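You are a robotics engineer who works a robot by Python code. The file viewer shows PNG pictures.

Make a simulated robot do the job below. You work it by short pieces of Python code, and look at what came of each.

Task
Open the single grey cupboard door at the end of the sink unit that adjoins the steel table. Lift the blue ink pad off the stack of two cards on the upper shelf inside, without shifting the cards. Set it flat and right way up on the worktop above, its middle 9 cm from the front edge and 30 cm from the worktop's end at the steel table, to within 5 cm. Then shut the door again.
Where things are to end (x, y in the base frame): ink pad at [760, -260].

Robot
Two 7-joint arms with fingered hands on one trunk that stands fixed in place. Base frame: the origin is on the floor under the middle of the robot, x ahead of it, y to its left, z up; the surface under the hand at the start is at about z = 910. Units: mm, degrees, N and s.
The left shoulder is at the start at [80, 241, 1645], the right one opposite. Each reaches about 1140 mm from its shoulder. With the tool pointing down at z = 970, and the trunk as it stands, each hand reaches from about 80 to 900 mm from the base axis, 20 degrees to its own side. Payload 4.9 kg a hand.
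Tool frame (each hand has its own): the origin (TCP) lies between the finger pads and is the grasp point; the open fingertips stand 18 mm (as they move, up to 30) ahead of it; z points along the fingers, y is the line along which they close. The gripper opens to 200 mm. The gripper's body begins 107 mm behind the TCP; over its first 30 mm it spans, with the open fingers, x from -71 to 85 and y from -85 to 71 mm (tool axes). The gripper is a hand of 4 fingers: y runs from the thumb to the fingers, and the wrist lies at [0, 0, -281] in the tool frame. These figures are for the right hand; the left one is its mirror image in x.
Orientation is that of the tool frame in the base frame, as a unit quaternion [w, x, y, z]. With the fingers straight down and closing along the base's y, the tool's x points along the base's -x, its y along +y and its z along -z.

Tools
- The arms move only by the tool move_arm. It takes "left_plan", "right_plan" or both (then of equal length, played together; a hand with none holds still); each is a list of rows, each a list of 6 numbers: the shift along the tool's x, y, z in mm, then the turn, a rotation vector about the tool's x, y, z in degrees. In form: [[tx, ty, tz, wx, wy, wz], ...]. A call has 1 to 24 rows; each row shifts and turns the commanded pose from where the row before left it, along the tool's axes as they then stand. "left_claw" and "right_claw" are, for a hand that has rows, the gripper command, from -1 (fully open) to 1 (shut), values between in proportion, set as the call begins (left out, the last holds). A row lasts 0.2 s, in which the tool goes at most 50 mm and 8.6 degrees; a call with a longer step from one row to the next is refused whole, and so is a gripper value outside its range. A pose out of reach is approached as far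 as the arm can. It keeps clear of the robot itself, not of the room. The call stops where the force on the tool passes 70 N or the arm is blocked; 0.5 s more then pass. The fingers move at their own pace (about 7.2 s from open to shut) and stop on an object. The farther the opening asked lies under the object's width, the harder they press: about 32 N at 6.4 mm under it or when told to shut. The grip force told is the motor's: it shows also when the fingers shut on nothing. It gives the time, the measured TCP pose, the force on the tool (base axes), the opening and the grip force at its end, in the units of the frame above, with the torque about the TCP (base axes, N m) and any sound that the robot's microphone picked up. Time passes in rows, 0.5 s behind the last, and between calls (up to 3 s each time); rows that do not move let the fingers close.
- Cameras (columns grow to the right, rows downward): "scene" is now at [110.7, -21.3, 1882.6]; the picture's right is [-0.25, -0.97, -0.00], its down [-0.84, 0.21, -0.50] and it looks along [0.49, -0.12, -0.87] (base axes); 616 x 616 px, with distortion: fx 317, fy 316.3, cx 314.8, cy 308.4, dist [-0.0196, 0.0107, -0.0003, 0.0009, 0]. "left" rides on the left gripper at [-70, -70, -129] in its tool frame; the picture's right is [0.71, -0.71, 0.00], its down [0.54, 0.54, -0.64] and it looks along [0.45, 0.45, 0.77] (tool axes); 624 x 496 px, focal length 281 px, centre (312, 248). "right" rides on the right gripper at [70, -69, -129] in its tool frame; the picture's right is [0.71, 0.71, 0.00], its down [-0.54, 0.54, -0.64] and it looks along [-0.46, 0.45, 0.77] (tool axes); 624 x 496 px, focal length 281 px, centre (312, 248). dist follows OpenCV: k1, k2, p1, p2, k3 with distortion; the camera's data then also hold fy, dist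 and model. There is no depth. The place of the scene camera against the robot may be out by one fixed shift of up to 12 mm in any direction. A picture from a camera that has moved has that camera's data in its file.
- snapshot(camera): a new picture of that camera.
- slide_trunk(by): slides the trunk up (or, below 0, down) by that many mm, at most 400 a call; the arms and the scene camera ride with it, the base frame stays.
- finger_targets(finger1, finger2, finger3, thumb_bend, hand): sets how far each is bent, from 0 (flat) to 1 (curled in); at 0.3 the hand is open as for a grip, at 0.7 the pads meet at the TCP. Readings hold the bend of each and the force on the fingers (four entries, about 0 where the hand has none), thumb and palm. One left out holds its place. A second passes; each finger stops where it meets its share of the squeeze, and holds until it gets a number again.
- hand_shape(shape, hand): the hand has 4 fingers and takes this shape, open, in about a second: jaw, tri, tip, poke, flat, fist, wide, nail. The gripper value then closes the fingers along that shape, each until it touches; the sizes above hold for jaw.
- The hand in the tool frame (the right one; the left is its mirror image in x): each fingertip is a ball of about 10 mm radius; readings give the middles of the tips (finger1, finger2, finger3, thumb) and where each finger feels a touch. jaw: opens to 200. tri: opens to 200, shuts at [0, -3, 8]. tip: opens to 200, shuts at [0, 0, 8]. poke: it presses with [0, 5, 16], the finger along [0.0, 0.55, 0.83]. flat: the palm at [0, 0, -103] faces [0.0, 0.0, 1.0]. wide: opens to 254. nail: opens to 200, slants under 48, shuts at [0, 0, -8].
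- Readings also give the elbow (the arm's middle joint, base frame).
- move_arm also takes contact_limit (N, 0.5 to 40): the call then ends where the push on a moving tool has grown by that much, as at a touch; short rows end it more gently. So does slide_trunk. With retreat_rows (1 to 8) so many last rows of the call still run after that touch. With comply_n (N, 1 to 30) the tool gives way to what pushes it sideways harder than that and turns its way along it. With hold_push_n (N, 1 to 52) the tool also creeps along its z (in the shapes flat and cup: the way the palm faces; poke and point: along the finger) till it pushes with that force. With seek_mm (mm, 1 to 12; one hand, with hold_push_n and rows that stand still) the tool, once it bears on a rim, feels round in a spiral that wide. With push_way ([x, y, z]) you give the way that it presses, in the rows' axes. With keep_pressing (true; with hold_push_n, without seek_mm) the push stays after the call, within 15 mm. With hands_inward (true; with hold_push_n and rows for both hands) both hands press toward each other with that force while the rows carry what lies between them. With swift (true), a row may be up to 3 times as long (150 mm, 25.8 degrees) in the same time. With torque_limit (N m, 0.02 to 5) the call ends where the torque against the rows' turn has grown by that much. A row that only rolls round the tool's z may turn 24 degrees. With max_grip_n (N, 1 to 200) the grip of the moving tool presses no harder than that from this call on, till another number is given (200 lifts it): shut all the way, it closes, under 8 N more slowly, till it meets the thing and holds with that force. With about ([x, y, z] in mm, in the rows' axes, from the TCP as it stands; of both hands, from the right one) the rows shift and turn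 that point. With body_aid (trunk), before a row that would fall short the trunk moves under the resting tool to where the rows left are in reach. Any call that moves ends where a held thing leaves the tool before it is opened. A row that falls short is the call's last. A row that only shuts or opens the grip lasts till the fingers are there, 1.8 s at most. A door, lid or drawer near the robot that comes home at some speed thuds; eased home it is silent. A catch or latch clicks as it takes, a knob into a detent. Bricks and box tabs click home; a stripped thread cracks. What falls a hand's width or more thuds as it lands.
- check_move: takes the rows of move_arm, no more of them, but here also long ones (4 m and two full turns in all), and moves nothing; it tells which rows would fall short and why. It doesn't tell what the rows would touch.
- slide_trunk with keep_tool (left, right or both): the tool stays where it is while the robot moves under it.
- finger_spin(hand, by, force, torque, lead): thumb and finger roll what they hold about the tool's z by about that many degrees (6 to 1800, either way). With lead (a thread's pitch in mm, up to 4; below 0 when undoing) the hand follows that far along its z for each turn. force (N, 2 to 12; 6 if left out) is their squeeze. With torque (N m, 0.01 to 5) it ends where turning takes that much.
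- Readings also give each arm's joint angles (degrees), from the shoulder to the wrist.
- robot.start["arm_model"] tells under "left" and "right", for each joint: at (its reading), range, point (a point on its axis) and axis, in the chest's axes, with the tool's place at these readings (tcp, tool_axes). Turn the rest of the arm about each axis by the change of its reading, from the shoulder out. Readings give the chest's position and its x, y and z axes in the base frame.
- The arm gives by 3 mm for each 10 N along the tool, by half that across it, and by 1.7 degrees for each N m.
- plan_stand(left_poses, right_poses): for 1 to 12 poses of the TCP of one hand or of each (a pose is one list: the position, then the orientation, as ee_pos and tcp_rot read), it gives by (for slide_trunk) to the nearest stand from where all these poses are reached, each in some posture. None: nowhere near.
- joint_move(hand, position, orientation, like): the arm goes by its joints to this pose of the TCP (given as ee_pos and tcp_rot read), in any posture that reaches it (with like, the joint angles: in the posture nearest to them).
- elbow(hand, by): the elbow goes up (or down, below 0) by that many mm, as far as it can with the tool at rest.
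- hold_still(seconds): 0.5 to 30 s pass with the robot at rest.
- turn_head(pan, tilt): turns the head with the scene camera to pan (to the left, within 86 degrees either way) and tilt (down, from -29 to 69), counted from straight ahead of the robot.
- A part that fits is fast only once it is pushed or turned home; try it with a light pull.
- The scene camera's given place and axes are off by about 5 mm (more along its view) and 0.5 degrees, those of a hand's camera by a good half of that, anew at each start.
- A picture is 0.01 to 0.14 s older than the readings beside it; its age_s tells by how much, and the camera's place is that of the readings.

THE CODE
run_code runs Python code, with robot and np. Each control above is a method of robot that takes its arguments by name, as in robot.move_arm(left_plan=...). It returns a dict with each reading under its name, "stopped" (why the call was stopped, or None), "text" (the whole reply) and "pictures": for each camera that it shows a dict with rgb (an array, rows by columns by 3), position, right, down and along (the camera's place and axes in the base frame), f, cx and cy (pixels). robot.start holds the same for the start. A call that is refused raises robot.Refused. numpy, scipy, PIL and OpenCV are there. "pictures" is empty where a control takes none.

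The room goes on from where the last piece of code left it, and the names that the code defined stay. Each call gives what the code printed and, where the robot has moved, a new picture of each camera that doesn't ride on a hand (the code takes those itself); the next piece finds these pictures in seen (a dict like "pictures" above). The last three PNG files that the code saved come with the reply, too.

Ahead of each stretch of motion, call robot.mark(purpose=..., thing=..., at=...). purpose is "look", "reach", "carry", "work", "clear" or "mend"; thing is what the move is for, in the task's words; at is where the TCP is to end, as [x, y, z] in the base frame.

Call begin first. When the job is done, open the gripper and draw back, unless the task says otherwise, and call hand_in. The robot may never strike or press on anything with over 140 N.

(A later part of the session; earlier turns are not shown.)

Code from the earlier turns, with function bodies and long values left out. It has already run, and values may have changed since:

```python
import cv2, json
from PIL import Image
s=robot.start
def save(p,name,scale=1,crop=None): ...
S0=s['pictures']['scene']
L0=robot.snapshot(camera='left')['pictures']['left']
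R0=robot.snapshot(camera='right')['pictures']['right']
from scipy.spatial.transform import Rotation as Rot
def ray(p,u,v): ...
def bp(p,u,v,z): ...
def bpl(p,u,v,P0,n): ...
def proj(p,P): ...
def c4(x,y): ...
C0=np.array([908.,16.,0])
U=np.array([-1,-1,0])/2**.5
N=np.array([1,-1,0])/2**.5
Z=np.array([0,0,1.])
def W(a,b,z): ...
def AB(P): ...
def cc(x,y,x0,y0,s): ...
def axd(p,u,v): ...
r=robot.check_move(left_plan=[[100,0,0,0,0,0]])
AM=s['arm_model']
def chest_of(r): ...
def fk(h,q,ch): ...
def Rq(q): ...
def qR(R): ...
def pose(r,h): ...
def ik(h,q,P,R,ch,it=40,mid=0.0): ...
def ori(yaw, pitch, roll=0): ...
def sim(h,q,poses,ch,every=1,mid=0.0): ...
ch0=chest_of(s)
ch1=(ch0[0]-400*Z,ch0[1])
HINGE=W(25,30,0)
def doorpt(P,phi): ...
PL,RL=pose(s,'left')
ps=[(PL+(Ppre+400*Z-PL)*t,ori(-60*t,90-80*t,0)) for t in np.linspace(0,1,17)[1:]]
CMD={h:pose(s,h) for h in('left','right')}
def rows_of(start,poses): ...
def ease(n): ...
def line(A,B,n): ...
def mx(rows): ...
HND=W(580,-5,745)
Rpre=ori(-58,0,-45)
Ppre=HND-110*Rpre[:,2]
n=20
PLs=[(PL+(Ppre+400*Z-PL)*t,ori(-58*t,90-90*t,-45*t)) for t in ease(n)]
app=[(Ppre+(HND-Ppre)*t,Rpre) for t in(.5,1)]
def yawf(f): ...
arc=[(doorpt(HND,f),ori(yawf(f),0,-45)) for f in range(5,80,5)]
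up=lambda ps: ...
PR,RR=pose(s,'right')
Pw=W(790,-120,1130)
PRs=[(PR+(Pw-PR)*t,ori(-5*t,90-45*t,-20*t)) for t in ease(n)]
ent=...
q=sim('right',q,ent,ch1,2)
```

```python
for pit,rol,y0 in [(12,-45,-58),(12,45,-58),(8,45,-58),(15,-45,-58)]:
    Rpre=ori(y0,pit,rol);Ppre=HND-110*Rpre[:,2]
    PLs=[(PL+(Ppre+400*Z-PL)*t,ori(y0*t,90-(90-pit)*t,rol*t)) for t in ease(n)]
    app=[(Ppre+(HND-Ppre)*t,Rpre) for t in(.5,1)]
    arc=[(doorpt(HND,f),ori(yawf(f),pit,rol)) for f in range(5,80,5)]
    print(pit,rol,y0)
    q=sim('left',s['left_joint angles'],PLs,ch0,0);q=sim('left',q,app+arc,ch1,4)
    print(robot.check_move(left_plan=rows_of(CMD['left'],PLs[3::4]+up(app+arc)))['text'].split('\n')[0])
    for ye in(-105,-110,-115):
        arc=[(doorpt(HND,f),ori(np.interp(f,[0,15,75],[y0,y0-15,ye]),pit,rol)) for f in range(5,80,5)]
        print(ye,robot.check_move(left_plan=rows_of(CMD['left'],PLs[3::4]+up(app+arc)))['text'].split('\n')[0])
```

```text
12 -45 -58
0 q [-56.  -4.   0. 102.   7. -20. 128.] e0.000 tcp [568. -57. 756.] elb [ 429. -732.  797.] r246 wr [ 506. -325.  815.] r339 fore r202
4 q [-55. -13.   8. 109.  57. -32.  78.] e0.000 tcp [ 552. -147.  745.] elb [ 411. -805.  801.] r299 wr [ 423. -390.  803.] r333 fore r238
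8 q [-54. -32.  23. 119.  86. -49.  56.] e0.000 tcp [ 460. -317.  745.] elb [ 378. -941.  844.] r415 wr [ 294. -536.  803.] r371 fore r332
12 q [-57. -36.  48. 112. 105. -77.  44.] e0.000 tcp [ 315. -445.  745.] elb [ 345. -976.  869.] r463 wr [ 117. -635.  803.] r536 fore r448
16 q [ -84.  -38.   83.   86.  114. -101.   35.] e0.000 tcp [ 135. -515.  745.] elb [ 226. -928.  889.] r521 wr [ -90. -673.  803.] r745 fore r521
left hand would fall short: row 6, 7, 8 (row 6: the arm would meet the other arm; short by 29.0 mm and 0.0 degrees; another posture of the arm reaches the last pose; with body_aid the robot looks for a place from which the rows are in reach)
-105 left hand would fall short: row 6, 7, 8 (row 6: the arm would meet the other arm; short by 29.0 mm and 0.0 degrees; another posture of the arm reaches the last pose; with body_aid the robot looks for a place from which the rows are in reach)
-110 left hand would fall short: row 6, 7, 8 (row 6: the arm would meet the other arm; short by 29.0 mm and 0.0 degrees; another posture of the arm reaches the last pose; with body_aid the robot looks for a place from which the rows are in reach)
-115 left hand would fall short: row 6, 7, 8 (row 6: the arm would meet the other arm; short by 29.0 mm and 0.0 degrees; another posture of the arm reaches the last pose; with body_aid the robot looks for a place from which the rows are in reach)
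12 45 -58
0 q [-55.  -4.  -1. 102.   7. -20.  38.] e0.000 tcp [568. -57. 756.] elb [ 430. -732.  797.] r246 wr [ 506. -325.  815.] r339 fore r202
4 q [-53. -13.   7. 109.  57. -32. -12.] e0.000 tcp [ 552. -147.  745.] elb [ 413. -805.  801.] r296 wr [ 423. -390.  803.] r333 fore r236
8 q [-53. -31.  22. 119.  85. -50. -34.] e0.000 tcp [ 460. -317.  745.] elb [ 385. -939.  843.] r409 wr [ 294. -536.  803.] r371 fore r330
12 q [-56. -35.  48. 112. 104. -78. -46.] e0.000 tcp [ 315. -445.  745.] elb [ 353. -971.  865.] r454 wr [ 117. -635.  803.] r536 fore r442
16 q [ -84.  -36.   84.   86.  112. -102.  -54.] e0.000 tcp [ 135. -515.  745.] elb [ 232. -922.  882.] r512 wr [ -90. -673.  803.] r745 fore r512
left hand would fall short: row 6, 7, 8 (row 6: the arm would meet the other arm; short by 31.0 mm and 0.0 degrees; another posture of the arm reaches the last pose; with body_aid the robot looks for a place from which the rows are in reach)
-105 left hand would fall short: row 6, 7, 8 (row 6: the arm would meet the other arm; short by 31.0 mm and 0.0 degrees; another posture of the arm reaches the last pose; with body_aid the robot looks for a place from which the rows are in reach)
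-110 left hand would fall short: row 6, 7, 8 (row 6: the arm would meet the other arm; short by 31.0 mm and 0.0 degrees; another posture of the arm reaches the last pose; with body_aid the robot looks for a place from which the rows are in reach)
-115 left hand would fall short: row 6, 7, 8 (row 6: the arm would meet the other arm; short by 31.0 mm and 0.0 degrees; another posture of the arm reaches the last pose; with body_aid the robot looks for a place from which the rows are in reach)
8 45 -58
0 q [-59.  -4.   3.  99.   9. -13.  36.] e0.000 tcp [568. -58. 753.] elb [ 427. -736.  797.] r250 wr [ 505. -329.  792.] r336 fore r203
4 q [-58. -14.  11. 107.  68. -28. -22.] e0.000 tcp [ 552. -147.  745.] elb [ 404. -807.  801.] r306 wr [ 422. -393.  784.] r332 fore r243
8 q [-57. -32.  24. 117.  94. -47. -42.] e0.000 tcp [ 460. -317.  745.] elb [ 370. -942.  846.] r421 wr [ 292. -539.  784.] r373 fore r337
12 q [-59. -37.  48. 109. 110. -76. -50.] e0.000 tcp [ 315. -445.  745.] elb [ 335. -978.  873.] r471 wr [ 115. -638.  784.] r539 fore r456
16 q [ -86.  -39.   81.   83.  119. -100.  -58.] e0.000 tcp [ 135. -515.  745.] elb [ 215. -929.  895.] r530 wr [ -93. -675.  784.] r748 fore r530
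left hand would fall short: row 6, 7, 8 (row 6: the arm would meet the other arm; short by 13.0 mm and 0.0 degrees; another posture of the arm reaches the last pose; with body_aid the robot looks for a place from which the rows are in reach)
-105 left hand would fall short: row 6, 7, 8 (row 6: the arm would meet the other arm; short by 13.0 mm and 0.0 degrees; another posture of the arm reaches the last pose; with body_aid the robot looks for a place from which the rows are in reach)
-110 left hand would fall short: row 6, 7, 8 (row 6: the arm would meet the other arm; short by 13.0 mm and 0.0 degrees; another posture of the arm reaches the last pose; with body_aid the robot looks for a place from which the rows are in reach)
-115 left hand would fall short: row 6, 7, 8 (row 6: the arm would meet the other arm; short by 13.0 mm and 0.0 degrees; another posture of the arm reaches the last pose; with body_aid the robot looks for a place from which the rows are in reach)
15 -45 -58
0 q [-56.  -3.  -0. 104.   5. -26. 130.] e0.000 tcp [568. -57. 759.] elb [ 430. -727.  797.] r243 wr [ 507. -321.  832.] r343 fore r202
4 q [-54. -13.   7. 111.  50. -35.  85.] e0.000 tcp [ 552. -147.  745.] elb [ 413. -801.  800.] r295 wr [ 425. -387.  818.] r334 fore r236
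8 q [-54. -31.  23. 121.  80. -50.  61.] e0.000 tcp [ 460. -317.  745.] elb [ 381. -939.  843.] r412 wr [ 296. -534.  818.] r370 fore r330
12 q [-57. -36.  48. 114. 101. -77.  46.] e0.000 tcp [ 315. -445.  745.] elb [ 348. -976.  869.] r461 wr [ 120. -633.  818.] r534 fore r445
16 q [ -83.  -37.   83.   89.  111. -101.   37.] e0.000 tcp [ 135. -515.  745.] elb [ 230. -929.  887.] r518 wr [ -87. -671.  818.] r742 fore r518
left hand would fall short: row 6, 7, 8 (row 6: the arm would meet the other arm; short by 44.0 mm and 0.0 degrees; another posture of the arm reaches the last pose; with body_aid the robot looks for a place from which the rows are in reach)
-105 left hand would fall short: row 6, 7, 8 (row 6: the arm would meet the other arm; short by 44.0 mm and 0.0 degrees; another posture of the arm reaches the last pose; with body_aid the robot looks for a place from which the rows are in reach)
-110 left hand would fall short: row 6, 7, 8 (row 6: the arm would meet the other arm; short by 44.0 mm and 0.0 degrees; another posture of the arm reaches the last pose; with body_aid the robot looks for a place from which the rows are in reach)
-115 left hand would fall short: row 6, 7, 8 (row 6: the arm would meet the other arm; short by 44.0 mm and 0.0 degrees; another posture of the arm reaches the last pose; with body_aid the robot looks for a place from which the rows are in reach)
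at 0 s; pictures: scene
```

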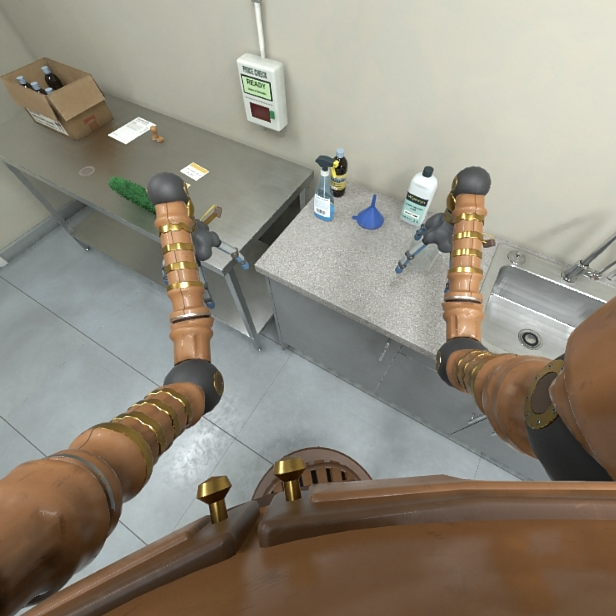

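```python
LAST=s
def show(r,hs=('left','right')):
    print('t',r.get('clock'),'stopped',r.get('stopped'),'chest',r.get('chest position'))
    for h in hs:
        if h+'_ee_pos' not in r: continue
        P,R=pose(r,h)
        print(h,'P',P,'AB',AB(P),'dP',P-CMD[h][0],'dR',np.degrees(Rot.from_matrix(R@CMD[h][1].T).as_rotvec()),'F',r[h+'_contact_force'],'T',r[h+'_wrist_torque'],'w',r[h+'_width'],'g',r[h+'_grasp_force'])
        print('   q',r[h+'_joint angles'],'elbAB',AB(r[h+'_elbow']),'bend',r[h+'_bend'],'ff',r[h+'_finger forces'],'tips',r[h+'_fingertips'])
    known=('stopped','text','pictures','clock','chest position','chest axes','head pan, tilt','trunk travel left (down, up)')
    sf=('ee_pos','tcp_rot','contact_force','wrist_torque','width','grasp_force','shape','bend','finger forces','fingertips','joint angles','elbow')
    ex={k:v for k,v in r.items() if k not in known and k.split('_',1)[-1] not in sf}
    if ex: print(ex)
def go(left=None,right=None,quiet=False,**kw):
    global LAST
    a={}
    if left: a['left_plan']=rows_of(CMD['left'],left)
    if right: a['right_plan']=rows_of(CMD['right'],right)
    r=robot.move_arm(**a,**kw);LAST=r
    for h,p in(('left',left),('right',right)):
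        if p: CMD[h]=p[-1]
    if not quiet or r['stopped']: show(r,[h for h,p in(('left',left),('right',right)) if p])
    return r
claw=lambda w:float(1-w/100)
pit,rol,y0=10,-45,-58
Rpre=ori(y0,pit,rol);Ppre=HND-100*Rpre[:,2]
n=20
PLs=[(PL+(Ppre+400*Z-PL)*t,ori(y0*t,90-(90-pit)*t,rol*t)) for t in ease(n)]
Pw=W(810,-130,1140)
PRs=[(PR+(Pw-PR)*t,ori(-5*t,90-45*t,0)) for t in ease(n)]
app=[(Ppre+(HND-Ppre)*t,Rpre) for t in(.5,1)]
arc=[(doorpt(HND,f),ori(np.interp(f,[0,15,75],[y0,y0-15,-108]),pit,rol)) for f in range(5,80,5)]
t1=robot.check_move(left_plan=rows_of(CMD['left'],PLs[3::4]+up(app+arc)),right_plan=rows_of(CMD['right'],PRs[3::4]+[PRs[-1]]*17))['text'].split('\n')[0]
t2=robot.check_move(left_plan=rows_of(CMD['left'],PLs),right_plan=rows_of(CMD['right'],PRs))['text'].split('\n')[0]
print(t1);print(t2)
if t1.startswith('every') and t2.startswith('every'):
    robot.mark(purpose='reach',thing='handle of the grey cupboard door',at=[float(x) for x in HND])
    r=go(PLs,PRs,left_claw=claw(64),right_claw=claw(120))
```

```text
every row is in reach
every row is in reach
t 5.1 stopped None chest [1.7, -1.4, 1646.1]
left P [ 439.7 -304.8 1162.3] AB [ 558.  -104.3 1162.3] dP [-2.5  2.3 -0.1] dR [-0.  -0.   0.1] F [0.0, 0.1, -0.1] T [-0.03, 0.01, 0.02] w 64.8 g 0.0
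   q [-53.1, -10.1, -2.1, 107.7, 9.0, -17.6, 125.5] elbAB [ 425.4 -778.8 1198.2] bend [0.57, 0.57, 0.57, 0.57] ff [0.0, 0.1, 0.1, 0.1, 0.0, 0.1] tips [[-41.4, 0.4, 8.1], [-0.1, 41.6, 8.0], [42.3, 0.3, 7.6], [0.7, -41.9, 7.1]]
right P [ 240.9 -463.3 1142.3] AB [ 810.6 -132.8 1142.3] dP [-2.4  1.5  2.3] dR [-0.1 -0.1  0.1] F [-0.1, -0.6, 0.5] T [-0.02, 0.0, -0.01] w 119.2 g 0.1
   q [73.1, -33.1, 16.5, 140.6, 53.6, -95.4, -159.5] elbAB [ 678.8 -598.4 1246.3] bend [0.46, 0.46, 0.46, 0.46] ff [0.0, 0.1, 0.0, 0.0, 0.0, 0.1] tips [[69.0, 0.6, 7.9], [0.5, 69.2, 8.5], [-68.8, 0.3, 8.5], [-0.2, -69.8, 8.1]]
{"left joints allow a turn about the tool's z of": [340.0, -80.0], "right joints allow a turn about the tool's z of": [340.0, 0.0]}
at 5 s; pictures: scene
```

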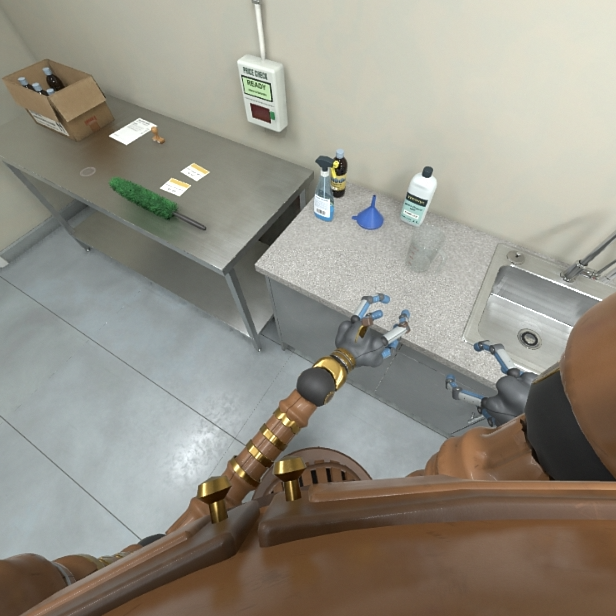

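```python
print(LAST['text'])
S1=seen['scene']
def overlay(p,name,polys,scale=2,crop=None,pts=()):
    im=cv2.resize(np.asarray(p['rgb']).astype(np.uint8),None,fx=scale,fy=scale,interpolation=cv2.INTER_CUBIC)
    for pl,col in polys:
        uv=np.array([(proj(p,P)+.5)*scale-.5 for P in pl if (P-p['position'])@p['along']>5])
        if len(uv)>1: cv2.polylines(im,[np.round(uv*8).astype(np.int32)],False,col,1,cv2.LINE_AA,3)
    for P,col in pts:
        uv=(proj(p,P)+.5)*scale-.5;cv2.drawMarker(im,tuple(int(round(x)) for x in uv),col,cv2.MARKER_CROSS,14,1)
    if crop: im=im[crop[1]*scale:crop[3]*scale,crop[0]*scale:crop[2]*scale]
    Image.fromarray(im).save(name)
circ=lambda r,z:[np.array([r*np.cos(t),r*np.sin(t),z]) for t in np.linspace(0,2*np.pi,40)]
overlay(L0,'l0.png',[(circ(160,z),(0,255,0) if z%400 else (255,0,0)) for z in range(0,1500,200)])
overlay(R0,'r0.png',[(circ(160,z),(0,255,0) if z%400 else (255,0,0)) for z in range(0,1500,200)])
overlay(S1,'s1.png',[(circ(160,z),(0,255,0) if z%400 else (255,0,0)) for z in range(0,1500,200)],pts=[(np.array(LAST['right_elbow']),(0,0,255)),(np.array(LAST['left_elbow']),(0,0,255))])
```

```text
clock: 5.1
left_ee_pos: [439.7, -304.8, 1162.3]
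left_tcp_rot: [0.401, 0.086, 0.761, -0.503]
left_contact_force: [0.0, 0.1, -0.1]
left_wrist_torque: [-0.03, 0.01, 0.02]
left_width: 64.8
left_grasp_force: 0.0
left_shape: jaw
left_bend: [0.57, 0.57, 0.57, 0.57]
left_finger forces: [0.0, 0.1, 0.1, 0.1, 0.0, 0.1]
left_fingertips: [[-41.4, 0.4, 8.1], [-0.1, 41.6, 8.0], [42.3, 0.3, 7.6], [0.7, -41.9, 7.1]]
left_joint angles: [-53.1, -10.1, -2.1, 107.7, 9.0, -17.6, 125.5]
left_elbow: [56.5, 265.9, 1198.2]
right_ee_pos: [240.9, -463.3, 1142.3]
right_tcp_rot: [0.383, 0.039, 0.923, -0.017]
right_contact_force: [-0.1, -0.6, 0.5]
right_wrist_torque: [-0.02, 0.0, -0.01]
right_width: 119.2
right_grasp_force: 0.1
right_shape: jaw
right_bend: [0.46, 0.46, 0.46, 0.46]
right_finger forces: [0.0, 0.1, 0.0, 0.0, 0.0, 0.1]
right_fingertips: [[69.0, 0.6, 7.9], [0.5, 69.2, 8.5], [-68.8, 0.3, 8.5], [-0.2, -69.8, 8.1]]
right_joint angles: [73.1, -33.1, 16.5, 140.6, 53.6, -95.4, -159.5]
right_elbow: [4.9, -40.8, 1246.3]
left joints allow a turn about the tool's z of: [340.0, -80.0]
right joints allow a turn about the tool's z of: [340.0, 0.0]
trunk travel left (down, up): [-663.0, 177.0]
chest position: [1.7, -1.4, 1646.1]
chest axes: [[1.0, 0.0, -0.0009], [0.0, 1.0, 0.0006], [0.0009, -0.0006, 1.0]]
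head pan, tilt: [-14.3, 59.6]
at 5 s; pictures: l0.png, r0.png, s1.png
```

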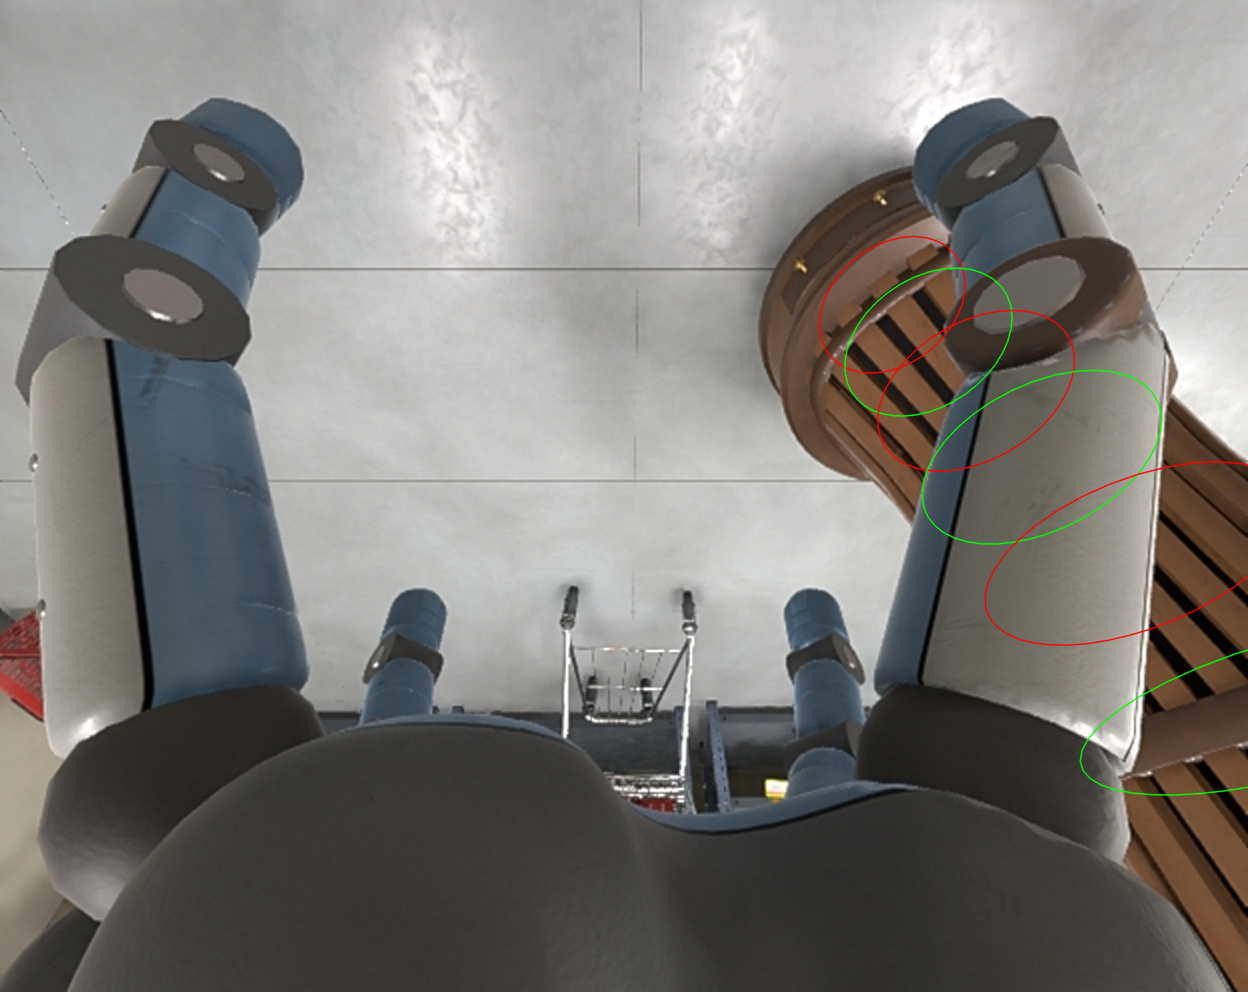

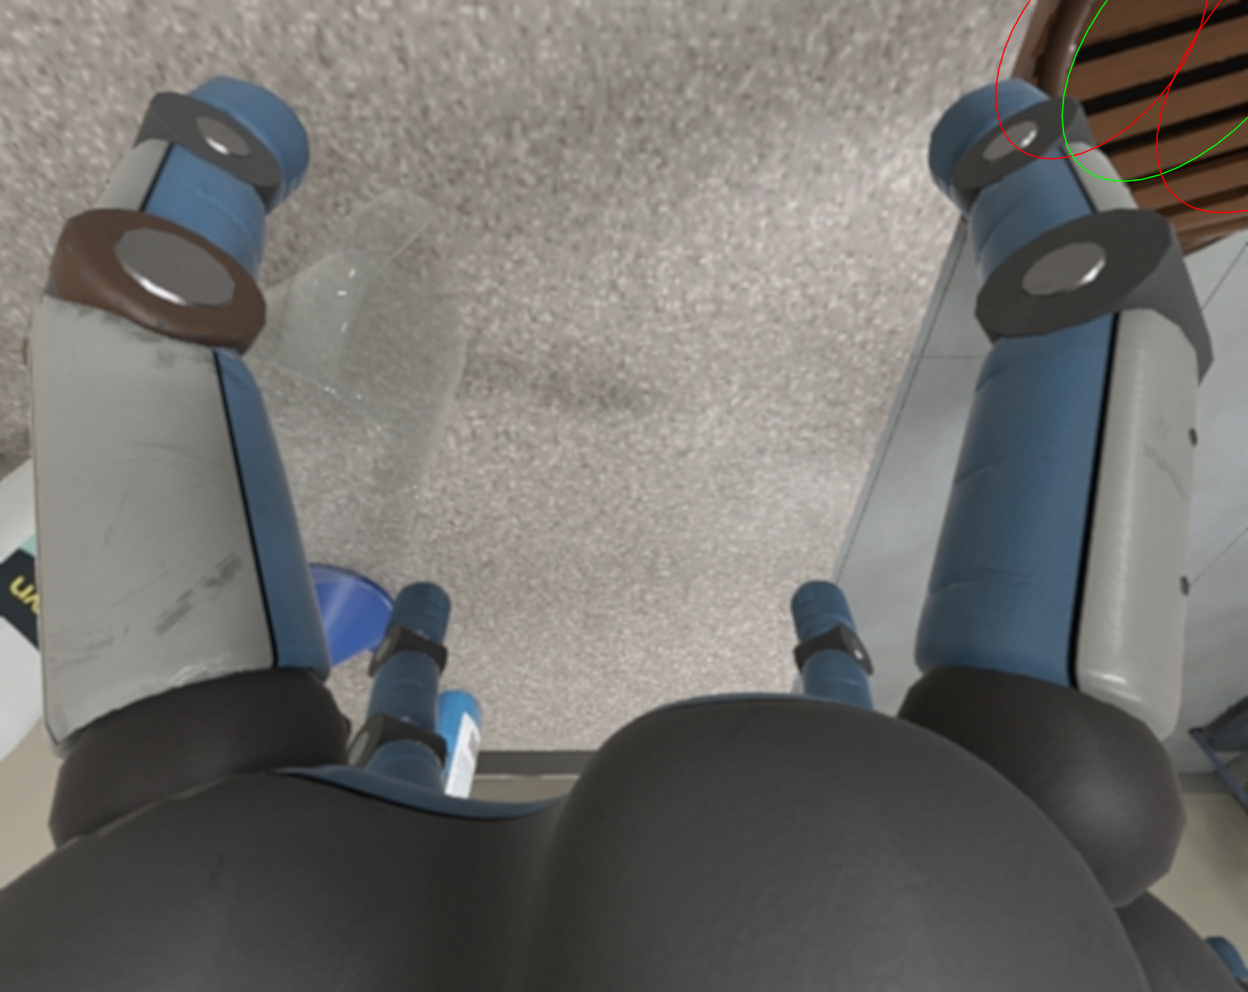

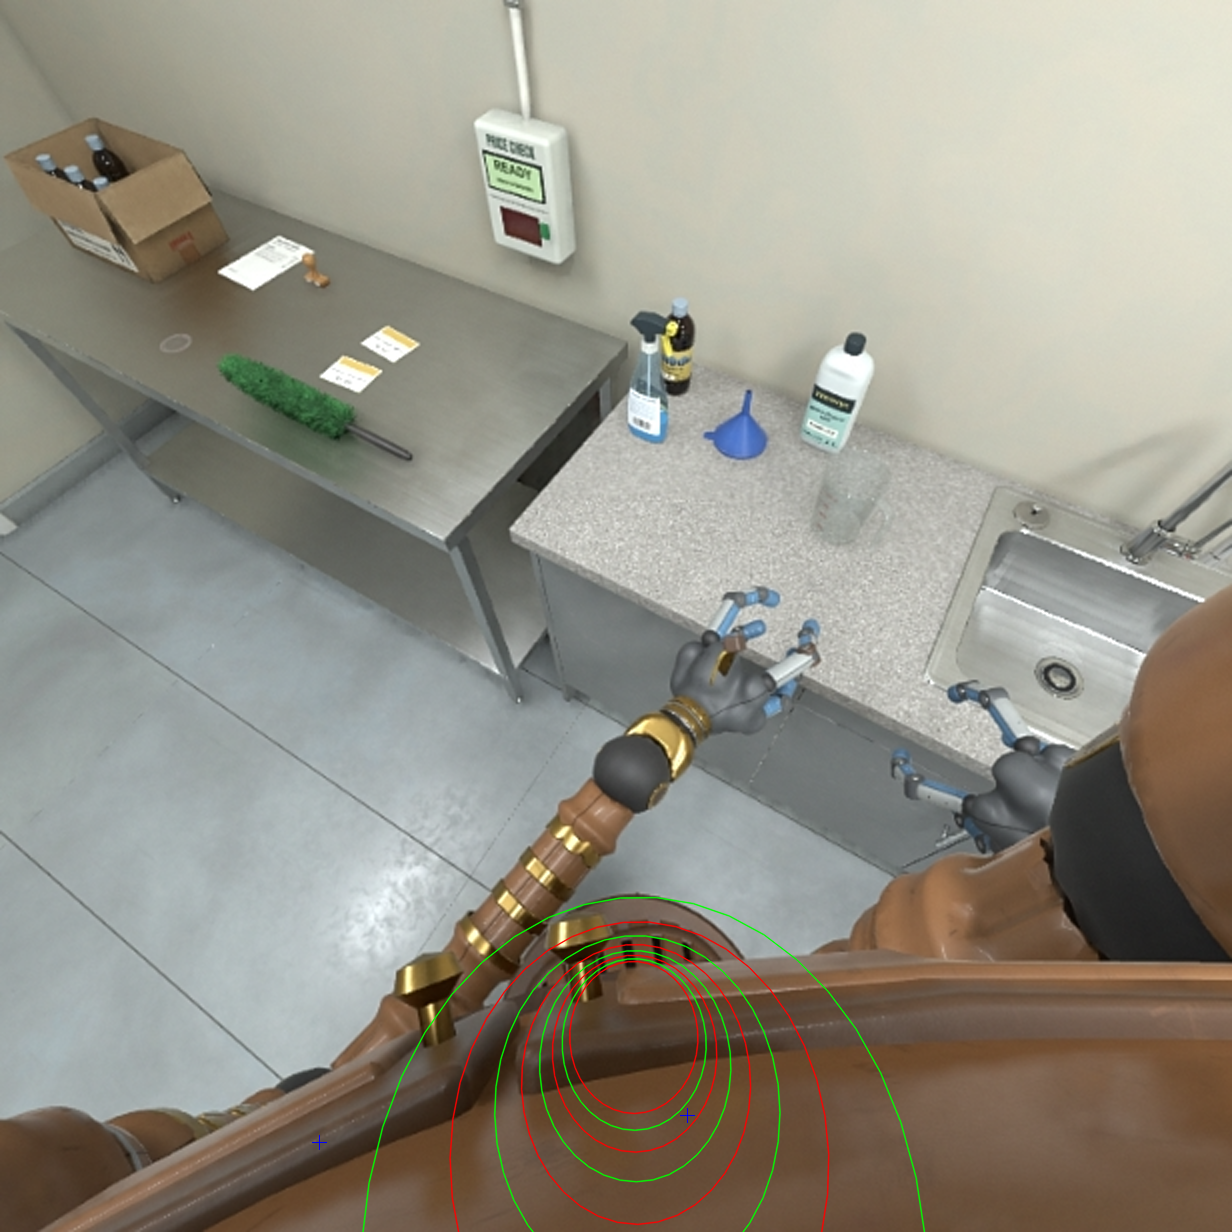

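```python
def nullsweep(h,q,P,R,ch,sign,steps=60,every=6):
    q=np.array(q,float);prev=None;out=[]
    for i in range(steps):
        p,r,pts,ax=fk(h,q,ch)
        J=np.vstack([np.cross(ax,p-pts).T/300,ax.T]);v=np.linalg.svd(J)[2][-1]
        if prev is None: v=v*np.sign(v[0])*sign
        elif v@prev<0: v=-v
        prev=v;q=q+3*v
        for k in range(4):
            p,r,pts,ax=fk(h,q,ch);J=np.vstack([np.cross(ax,p-pts).T/300,ax.T])
            q=q+np.degrees(np.linalg.pinv(J)@np.r_[(P-p)/300,Rot.from_matrix(R@r.T).as_rotvec()])
        out.append(q.copy())
        if every and i%every==0: print(i,q.round(0),'elb',pts[3].round(0),'AB',AB(pts[3]).round(0))
    return out
P,R=pose(LAST,'right')
qs=nullsweep('right',LAST['right_joint angles'],P,R,chest_of(LAST),-1,90,5)
```

```text
0 [  71.  -33.   17.  140.   53.  -94. -158.] elb [  -6.  -44. 1251.] AB [ 689. -604. 1251.]
5 [  59.  -36.   23.  140.   55.  -88. -154.] elb [ -55.  -51. 1260.] AB [ 728. -634. 1260.]
10 [  48.  -39.   29.  140.   57.  -82. -150.] elb [-107.  -65. 1275.] AB [ 774. -660. 1275.]
15 [  38.  -43.   33.  140.   58.  -74. -145.] elb [-159.  -87. 1295.] AB [ 827. -682. 1295.]
20 [  28.  -48.   36.  140.   59.  -66. -140.] elb [-210. -118. 1321.] AB [ 885. -696. 1321.]
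25 [  18.  -53.   38.  140.   59.  -58. -134.] elb [-255. -158. 1353.] AB [ 945. -700. 1353.]
30 [   9.  -59.   38.  140.   58.  -50. -128.] elb [-291. -205. 1388.] AB [1004. -692. 1388.]
35 [   1.  -65.   38.  140.   55.  -42. -120.] elb [-316. -256. 1425.] AB [1058. -673. 1425.]
40 [  -6.  -70.   37.  140.   51.  -34. -112.] elb [-329. -306. 1460.] AB [1102. -647. 1460.]
45 [ -12.  -74.   35.  140.   44.  -29. -102.] elb [-332. -350. 1490.] AB [1135. -618. 1490.]
50 [-17. -77.  34. 140.  37. -25. -91.] elb [-329. -386. 1514.] AB [1159. -591. 1514.]
55 [-21. -80.  33. 140.  28. -22. -81.] elb [-323. -415. 1533.] AB [1176. -566. 1533.]
60 [-24. -82.  31. 140.  19. -20. -70.] elb [-316. -440. 1549.] AB [1188. -543. 1549.]
65 [-27. -84.  30. 140.   9. -19. -59.] elb [-307. -462. 1563.] AB [1197. -521. 1563.]
70 [-30. -86.  29. 140.  -0. -19. -48.] elb [-297. -482. 1575.] AB [1204. -500. 1575.]
75 [-33. -87.  27. 140.  -9. -19. -36.] elb [-286. -501. 1587.] AB [1210. -478. 1587.]
80 [-37. -89.  26. 140. -19. -20. -25.] elb [-272. -521. 1599.] AB [1215. -455. 1599.]
85 [-40. -91.  24. 140. -28. -22. -15.] elb [-255. -543. 1612.] AB [1218. -427. 1612.]
at 5 s; pictures: none, as the robot has not moved
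```

```python
ls=[(L0,(910,282),(945,316)),(L0,(880,322),(945,400)),(L0,(852,352),(935,470)),(L0,(1162,512),(1246,603)),(L0,(1158,560),(1246,668)),(L0,(1152,625),(1203,700)),(L0,(1172,402),(1246,458)),(L0,(850,445),(910,518)),
    (R0,(1080,57),(1230,5)),(R0,(1088,108),(1246,62)),(R0,(1112,153),(1246,120)),(R0,(1135,190),(1246,162)),(R0,(1170,222),(1246,202))]
A=[];b=[]
for p,u,v in ls:
    o,d1=ray(p,u[0]/2,u[1]/2);_,d2=ray(p,v[0]/2,v[1]/2);nn=np.cross(d1,d2);nn/=np.linalg.norm(nn);A.append(nn);b.append(nn@o)
x=np.linalg.lstsq(np.array(A),np.array(b),rcond=None)[0];print(x,np.array(A)@x-b)
for dz in (-200,-400):
    print(robot.plan_stand(right_poses=[list(P+dz*Z)+qR(R)])['text'])
L1=robot.snapshot(camera='left')['pictures']['left'];R1=robot.snapshot(camera='right')['pictures']['right']
save(L1,'l1.png',2);save(R1,'r1.png',2);save(R0,'r0.png',6,(490,0,624,150))
```

```text
[-93.7 -22.2 781.4] [  47.8  -52.7 -137.3   55.2   16.2  -30.7  161.4 -183.2  111.5   59.1   10.4   -8.3  -24.3]
by: 0.0
by: -100.0
at 5 s; pictures: scene, l1.png, r1.png, r0.png
```

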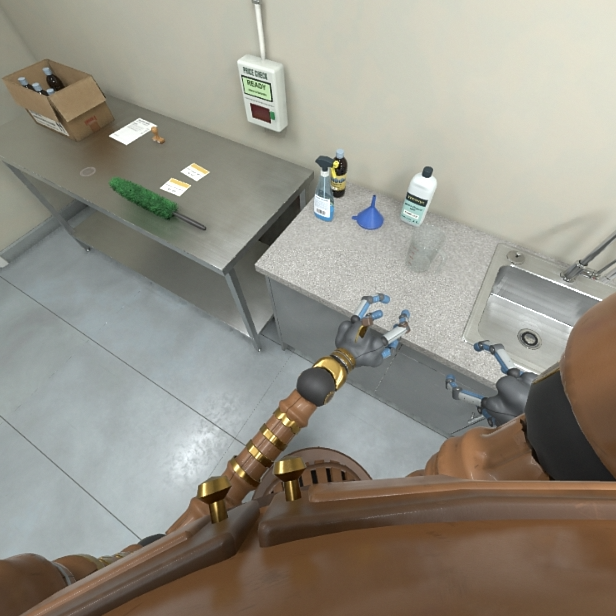

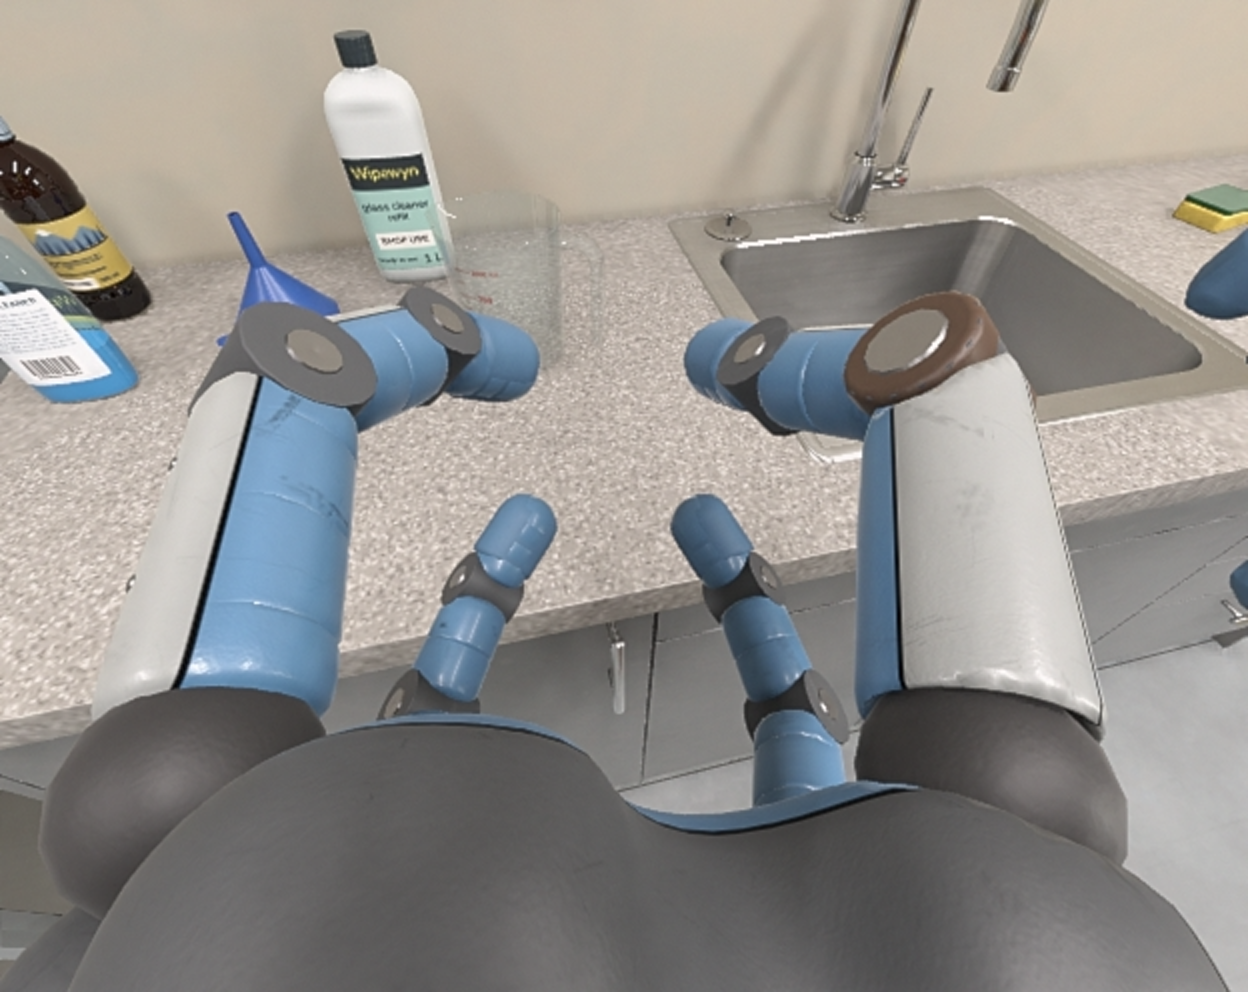

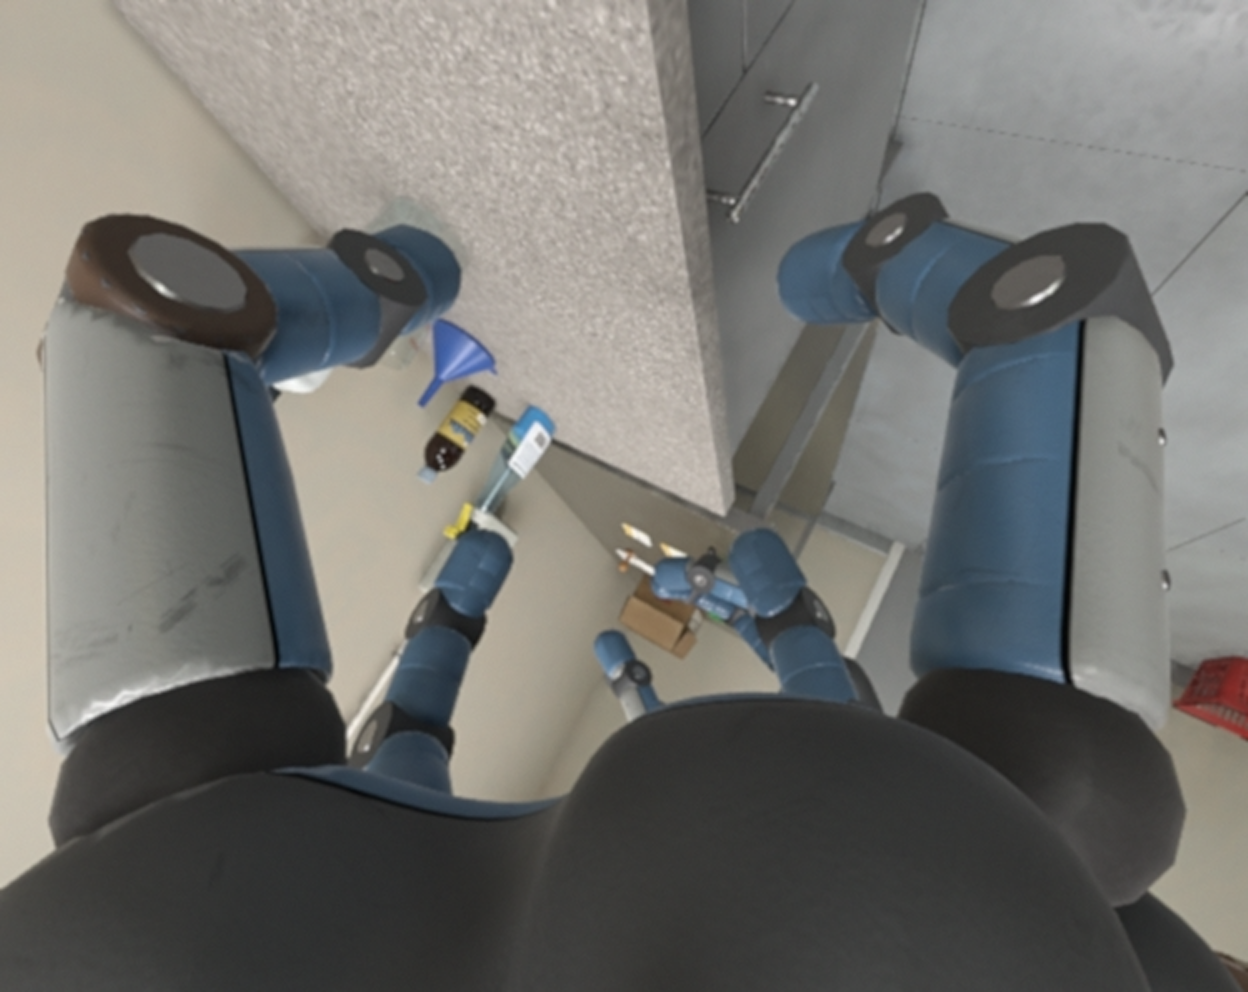

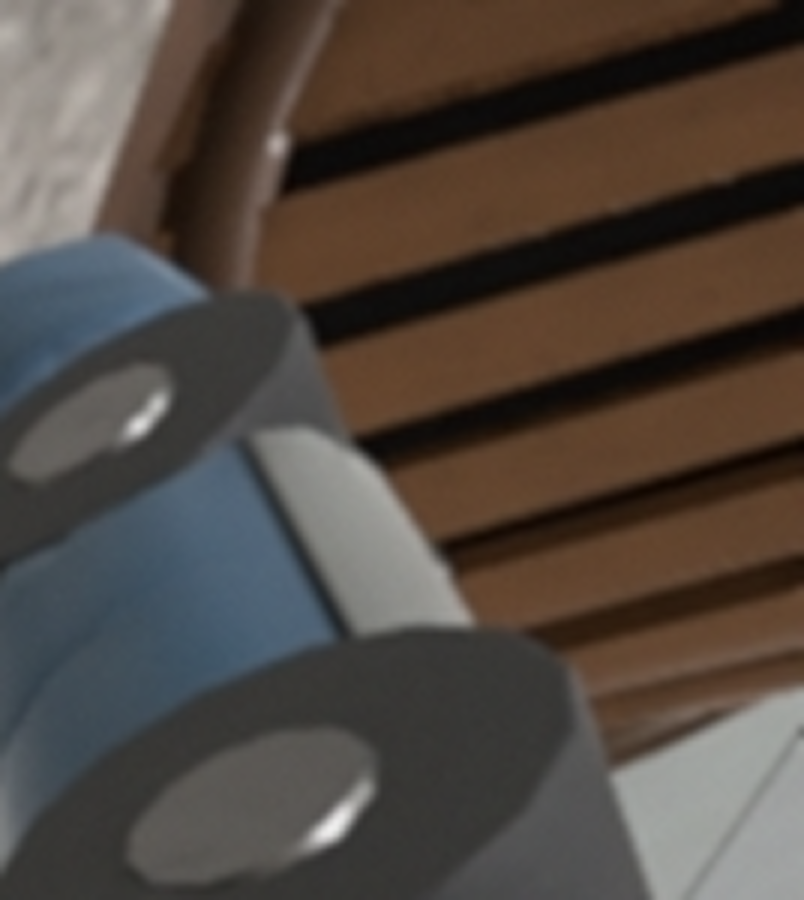

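```python
def tri(*obs):
    A=np.zeros((3,3));b=np.zeros(3);rs=[]
    for p,(u,v) in obs:
        o,d=ray(p,u,v);M=np.eye(3)-np.outer(d,d);A+=M;b+=M@o;rs.append((o,M))
    x=np.linalg.solve(A,b);return x,[round(float(np.linalg.norm(M@(x-o))),1) for o,M in rs]
h2=lambda x,y:cc(x,y,0,0,2)
for nme,ob in [('top',[(L1,h2(618,646)),(R1,h2(735,216)),(S0,cc(381,238,350,320,10))]),('bot',[(L1,h2(619,708)),(R1,h2(813,88)),(S0,cc(301,402,350,320,10))]),('post top',[(L1,h2(613,625)),(R1,h2(703,197))]),('post bot',[(L1,h2(614,676)),(R1,h2(767,97))]),('junction',[(L1,h2(655,643)),(R1,h2(746,68)),(S0,cc(482,322,350,320,10))]),('corner',[(R1,h2(725,516)),(S0,c4(100,298))])]:
    x,e=tri(*ob);print(nme,AB(x),e)
robot.mark(purpose='reach',thing='handle of the grey cupboard door (right elbow out of the way of the column)',at=[float(x) for x in HND])
r=robot.elbow(hand='right',by=140);LAST=r;show(r)
```

```text
top [578.2   3.  817.6] [1.1, 0.8, 1.7]
bot [578.4   5.2 651.5] [2.8, 0.9, 3.6]
post top [579.1  36.4 805.1] [5.0, 5.0]
post bot [578.9  39.5 672.9] [2.8, 2.8]
junction [627.5  45.6 709.2] [2.1, 0.2, 1.9]
corner [ -6.3   7.3 898.2] [1.7, 1.7]
t 5.5 stopped None chest [1.7, -1.4, 1646.0]
left P [ 439.9 -304.7 1162.2] AB [ 557.8 -104.2 1162.2] dP [-2.3  2.4 -0.2] dR [-0.1 -0.1 -0. ] F [-0.3, -0.3, -0.4] T [0.02, 0.01, 0.0] w 64.8 g 0.2
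   q [-53.1, -10.1, -2.1, 107.7, 9.0, -17.6, 125.5] elbAB [ 425.4 -778.8 1198.2] bend [0.57, 0.57, 0.57, 0.57] ff [0.0, 0.0, 0.0, 0.0, 0.0, 0.1] tips [[-41.4, 0.4, 8.1], [-0.1, 41.6, 8.0], [42.3, 0.3, 7.6], [0.7, -41.9, 7.1]]
right P [ 240.9 -463.4 1142.3] AB [ 810.7 -132.7 1142.3] dP [-2.4  1.4  2.3] dR [-0.1 -0.1  0.1] F [0.1, 0.1, 0.7] T [0.02, 0.01, 0.02] w 119.2 g 0.0
   q [73.1, -33.1, 16.5, 140.6, 53.6, -95.4, -159.5] elbAB [ 678.8 -598.4 1246.3] bend [0.46, 0.46, 0.46, 0.46] ff [0.1, 0.0, 0.0, 0.1, 0.0, 0.1] tips [[69.0, 0.6, 7.9], [0.5, 69.2, 8.5], [-68.8, 0.3, 8.5], [-0.2, -69.8, 8.1]]
{'right hand out of reach, approached as far as the arm can': 'row 1'}
at 6 s; pictures: scene
```

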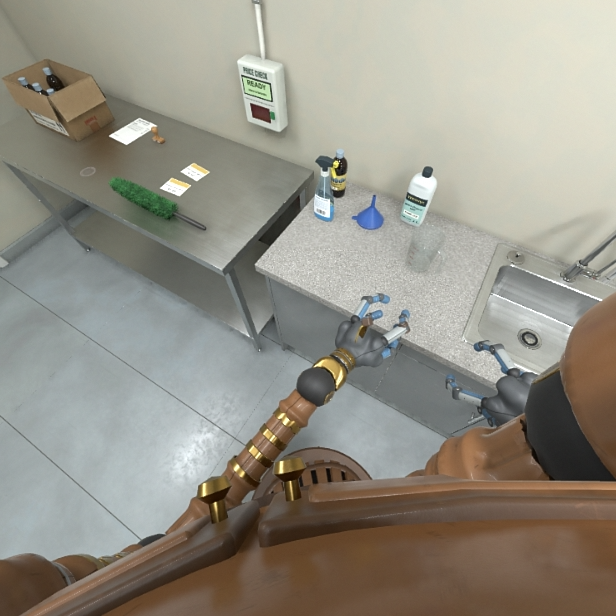

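```python
chn=chest_of(LAST);DZ=350;ch1=(chn[0]-DZ*Z,chn[1])
rng=np.random.default_rng(0)
def postures(h,P,R,ch,nt=60):
    rg=np.array(AM[h]['range']);out=[]
    for k in range(nt):
        q,e,pts=ik(h,rng.uniform(rg[:,0]*.7,rg[:,1]*.7),P,R,ch,it=80)
        if e<3e-3: out.append((q,pts))
    return sorted(out,key=lambda x:x[1][3][1])
Pw2=W(790,-115,1075);Rw2=ori(-30,40,45)
for q,pts in postures('right',Pw2,Rw2,chn): print(q.round(0),pts[3].round(0),AB(pts[3]).round(0))
```

```text
[-18. -66.  18. 135. -30. -36.  20.] [-295. -371. 1427.] [1124. -577. 1427.]
[-17. -66.  18. 135. -30. -36.  20.] [-295. -370. 1427.] [1124. -578. 1427.]
[-17. -66.  18. 135. -30. -36.  19.] [-296. -368. 1427.] [1123. -579. 1427.]
[ -15.  -65.   18.  135.  152.   35. -163.] [-297. -356. 1423.] [1116. -589. 1423.]
[-10. -64.  18. 135. -23. -33.   8.] [-300. -323. 1413.] [1094. -615. 1413.]
[ -5. -62.  18. 135. -17. -31.  -1.] [-300. -286. 1403.] [1068. -640. 1403.]
[  8. -59.  18. 135.   1. -29. -26.] [-284. -203. 1379.] [ 998. -688. 1379.]
[ 14. -57.  17. 135.   9. -30. -37.] [-271. -168. 1369.] [ 964. -704. 1369.]
[ 19. -56.  17. 135.  15. -31. -47.] [-257. -140. 1361.] [ 934. -714. 1361.]
[  20.  -55.   17.  135. -163.   31.  131.] [-252. -130. 1358.] [ 924. -717. 1358.]
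[ 20. -55.  17. 135.  17. -31. -49.] [-252. -130. 1359.] [ 924. -717. 1359.]
[ 25. -54.  16. 135.  22. -33. -57.] [-237. -107. 1352.] [ 896. -723. 1352.]
[  26.  -54.   16.  135. -157.   33.  122.] [-234. -102. 1351.] [ 891. -724. 1351.]
[ 33. -52.  15. 135.  30. -36. -69.] [-205.  -67. 1341.] [ 846. -729. 1341.]
[ 35. -52.  14. 135.  31. -36. -70.] [-200.  -61. 1339.] [ 838. -729. 1339.]
[ 40. -51.  13. 135.  34. -39. -76.] [-179.  -41. 1334.] [ 809. -728. 1334.]
[  47.  -50.   12.  135. -142.   43.   96.] [-145.  -14. 1327.] [ 765. -723. 1327.]
[  50.  -49.   11.  135. -141.   44.   93.] [-132.   -5. 1324.] [ 750. -720. 1324.]
[ 52. -49.  10. 135.  40. -45. -89.] [-123.    1. 1323.] [ 739. -718. 1323.]
[  53.  -49.   10.  135. -140.   45.   91.] [-119.    3. 1322.] [ 735. -717. 1322.]
[ 54. -49.  10. 135.  41. -46. -91.] [-112.    7. 1321.] [ 727. -715. 1321.]
[ 59. -48.   8. 135.  42. -49. -95.] [ -85.   21. 1318.] [ 699. -706. 1318.]
[  70.  -47.    5.  135. -136.   54.   77.] [ -33.   41. 1313.] [ 648. -683. 1313.]
[  98.  -47.   -4.  135. -135.   70.   60.] [ 121.   55. 1311.] [ 529. -584. 1311.]
[  88.  -47.   -0.  135. -135.   65.   65.] [  67.   57. 1310.] [ 565. -624. 1310.]
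[  92.  -47.   -2.  135.   45.  -67. -117.] [  89.   57. 1310.] [ 550. -608. 1310.]
[  91.  -47.   -1.  135.   45.  -66. -116.] [  81.   58. 1310.] [ 555. -614. 1310.]
at 6 s; pictures: none, as the robot has not moved
```

```python
def chk(h,ps): return robot.check_move(**{h+'_plan':rows_of(CMD[h],ps)})['text'].split('\n')[0]
P,R=CMD['right']
print('roll-',chk('right',[(P,R@Rot.from_euler('z',-a,degrees=True).as_matrix()) for a in(10,20,30,40)]))
print('+y',chk('right',[(P+np.array([0,d,-d*.7]),R) for d in range(20,260,30)]))
print('-x',chk('right',[(P+np.array([-d,0,0]),R) for d in range(20,260,30)]))
for z in(600,750):
    Rd=ori(-5,90,45)
    ps=[(np.array([300,-400,z]),Rd),(np.array([380,-200,z]),Rd)]+[(np.array([x,0,z]),Rd) for x in range(380,-120,-25)]
    print(z,chk('right',ps))
    ps=[(np.array([300,-450,z]),Rd),(np.array([100,-500,z]),Rd)]+[(np.array([-120,y,z]),Rd) for y in range(-500,0,25)]
    print(z,'side',chk('right',ps))
```

```text
roll- right hand would fall short: row 2, 3, 4 (row 2: the arm would meet the robot's body; short by 0.0 mm and 7.0 degrees; another posture of the arm reaches the last pose; with body_aid the robot looks for a place from which the rows are in reach)
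+y right hand would fall short: row 4, 5, 6, 7, 8 (row 4: the arm would meet the robot's body; short by 24.0 mm and 0.0 degrees; another posture of the arm reaches the last pose; with body_aid the robot looks for a place from which the rows are in reach)
-x right hand would fall short: row 5, 6, 7, 8 (row 5: the arm would meet the robot's body; short by 8.0 mm and 0.0 degrees; the last pose is in reach with the trunk moved by 50.0 mm; with body_aid the robot looks for a place from which the rows are in reach)
600 right hand would fall short: row 3, 16, 17, 18, 19, 20, 21, 22 (row 3: the arm would meet the other arm; short by 18.0 mm and 0.0 degrees; no clear posture reaches the last pose from here; with body_aid the robot looks for a place from which the rows are in reach)
600 side right hand would fall short: row 12, 13, 14, 15, 16, 17, 18, 19, 20, 21, 22 (row 12: the arm would meet the robot's body; short by 5.0 mm and 0.0 degrees; no clear posture reaches the last pose from here; with body_aid the robot looks for a place from which the rows are in reach)
750 right hand would fall short: row 4, 16, 17, 18, 19, 20, 21, 22 (row 4: the arm would meet the robot's body; short by 11.0 mm and 0.0 degrees; no clear posture reaches the last pose from here; with body_aid the robot looks for a place from which the rows are in reach)
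750 side right hand would fall short: row 12, 13, 14, 15, 16, 17, 18, 19, 20, 21, 22 (row 12: the arm would meet the robot's body; short by 9.0 mm and 0.0 degrees; no clear posture reaches the last pose from here; with body_aid the robot looks for a place from which the rows are in reach)
at 6 s; pictures: scene
```

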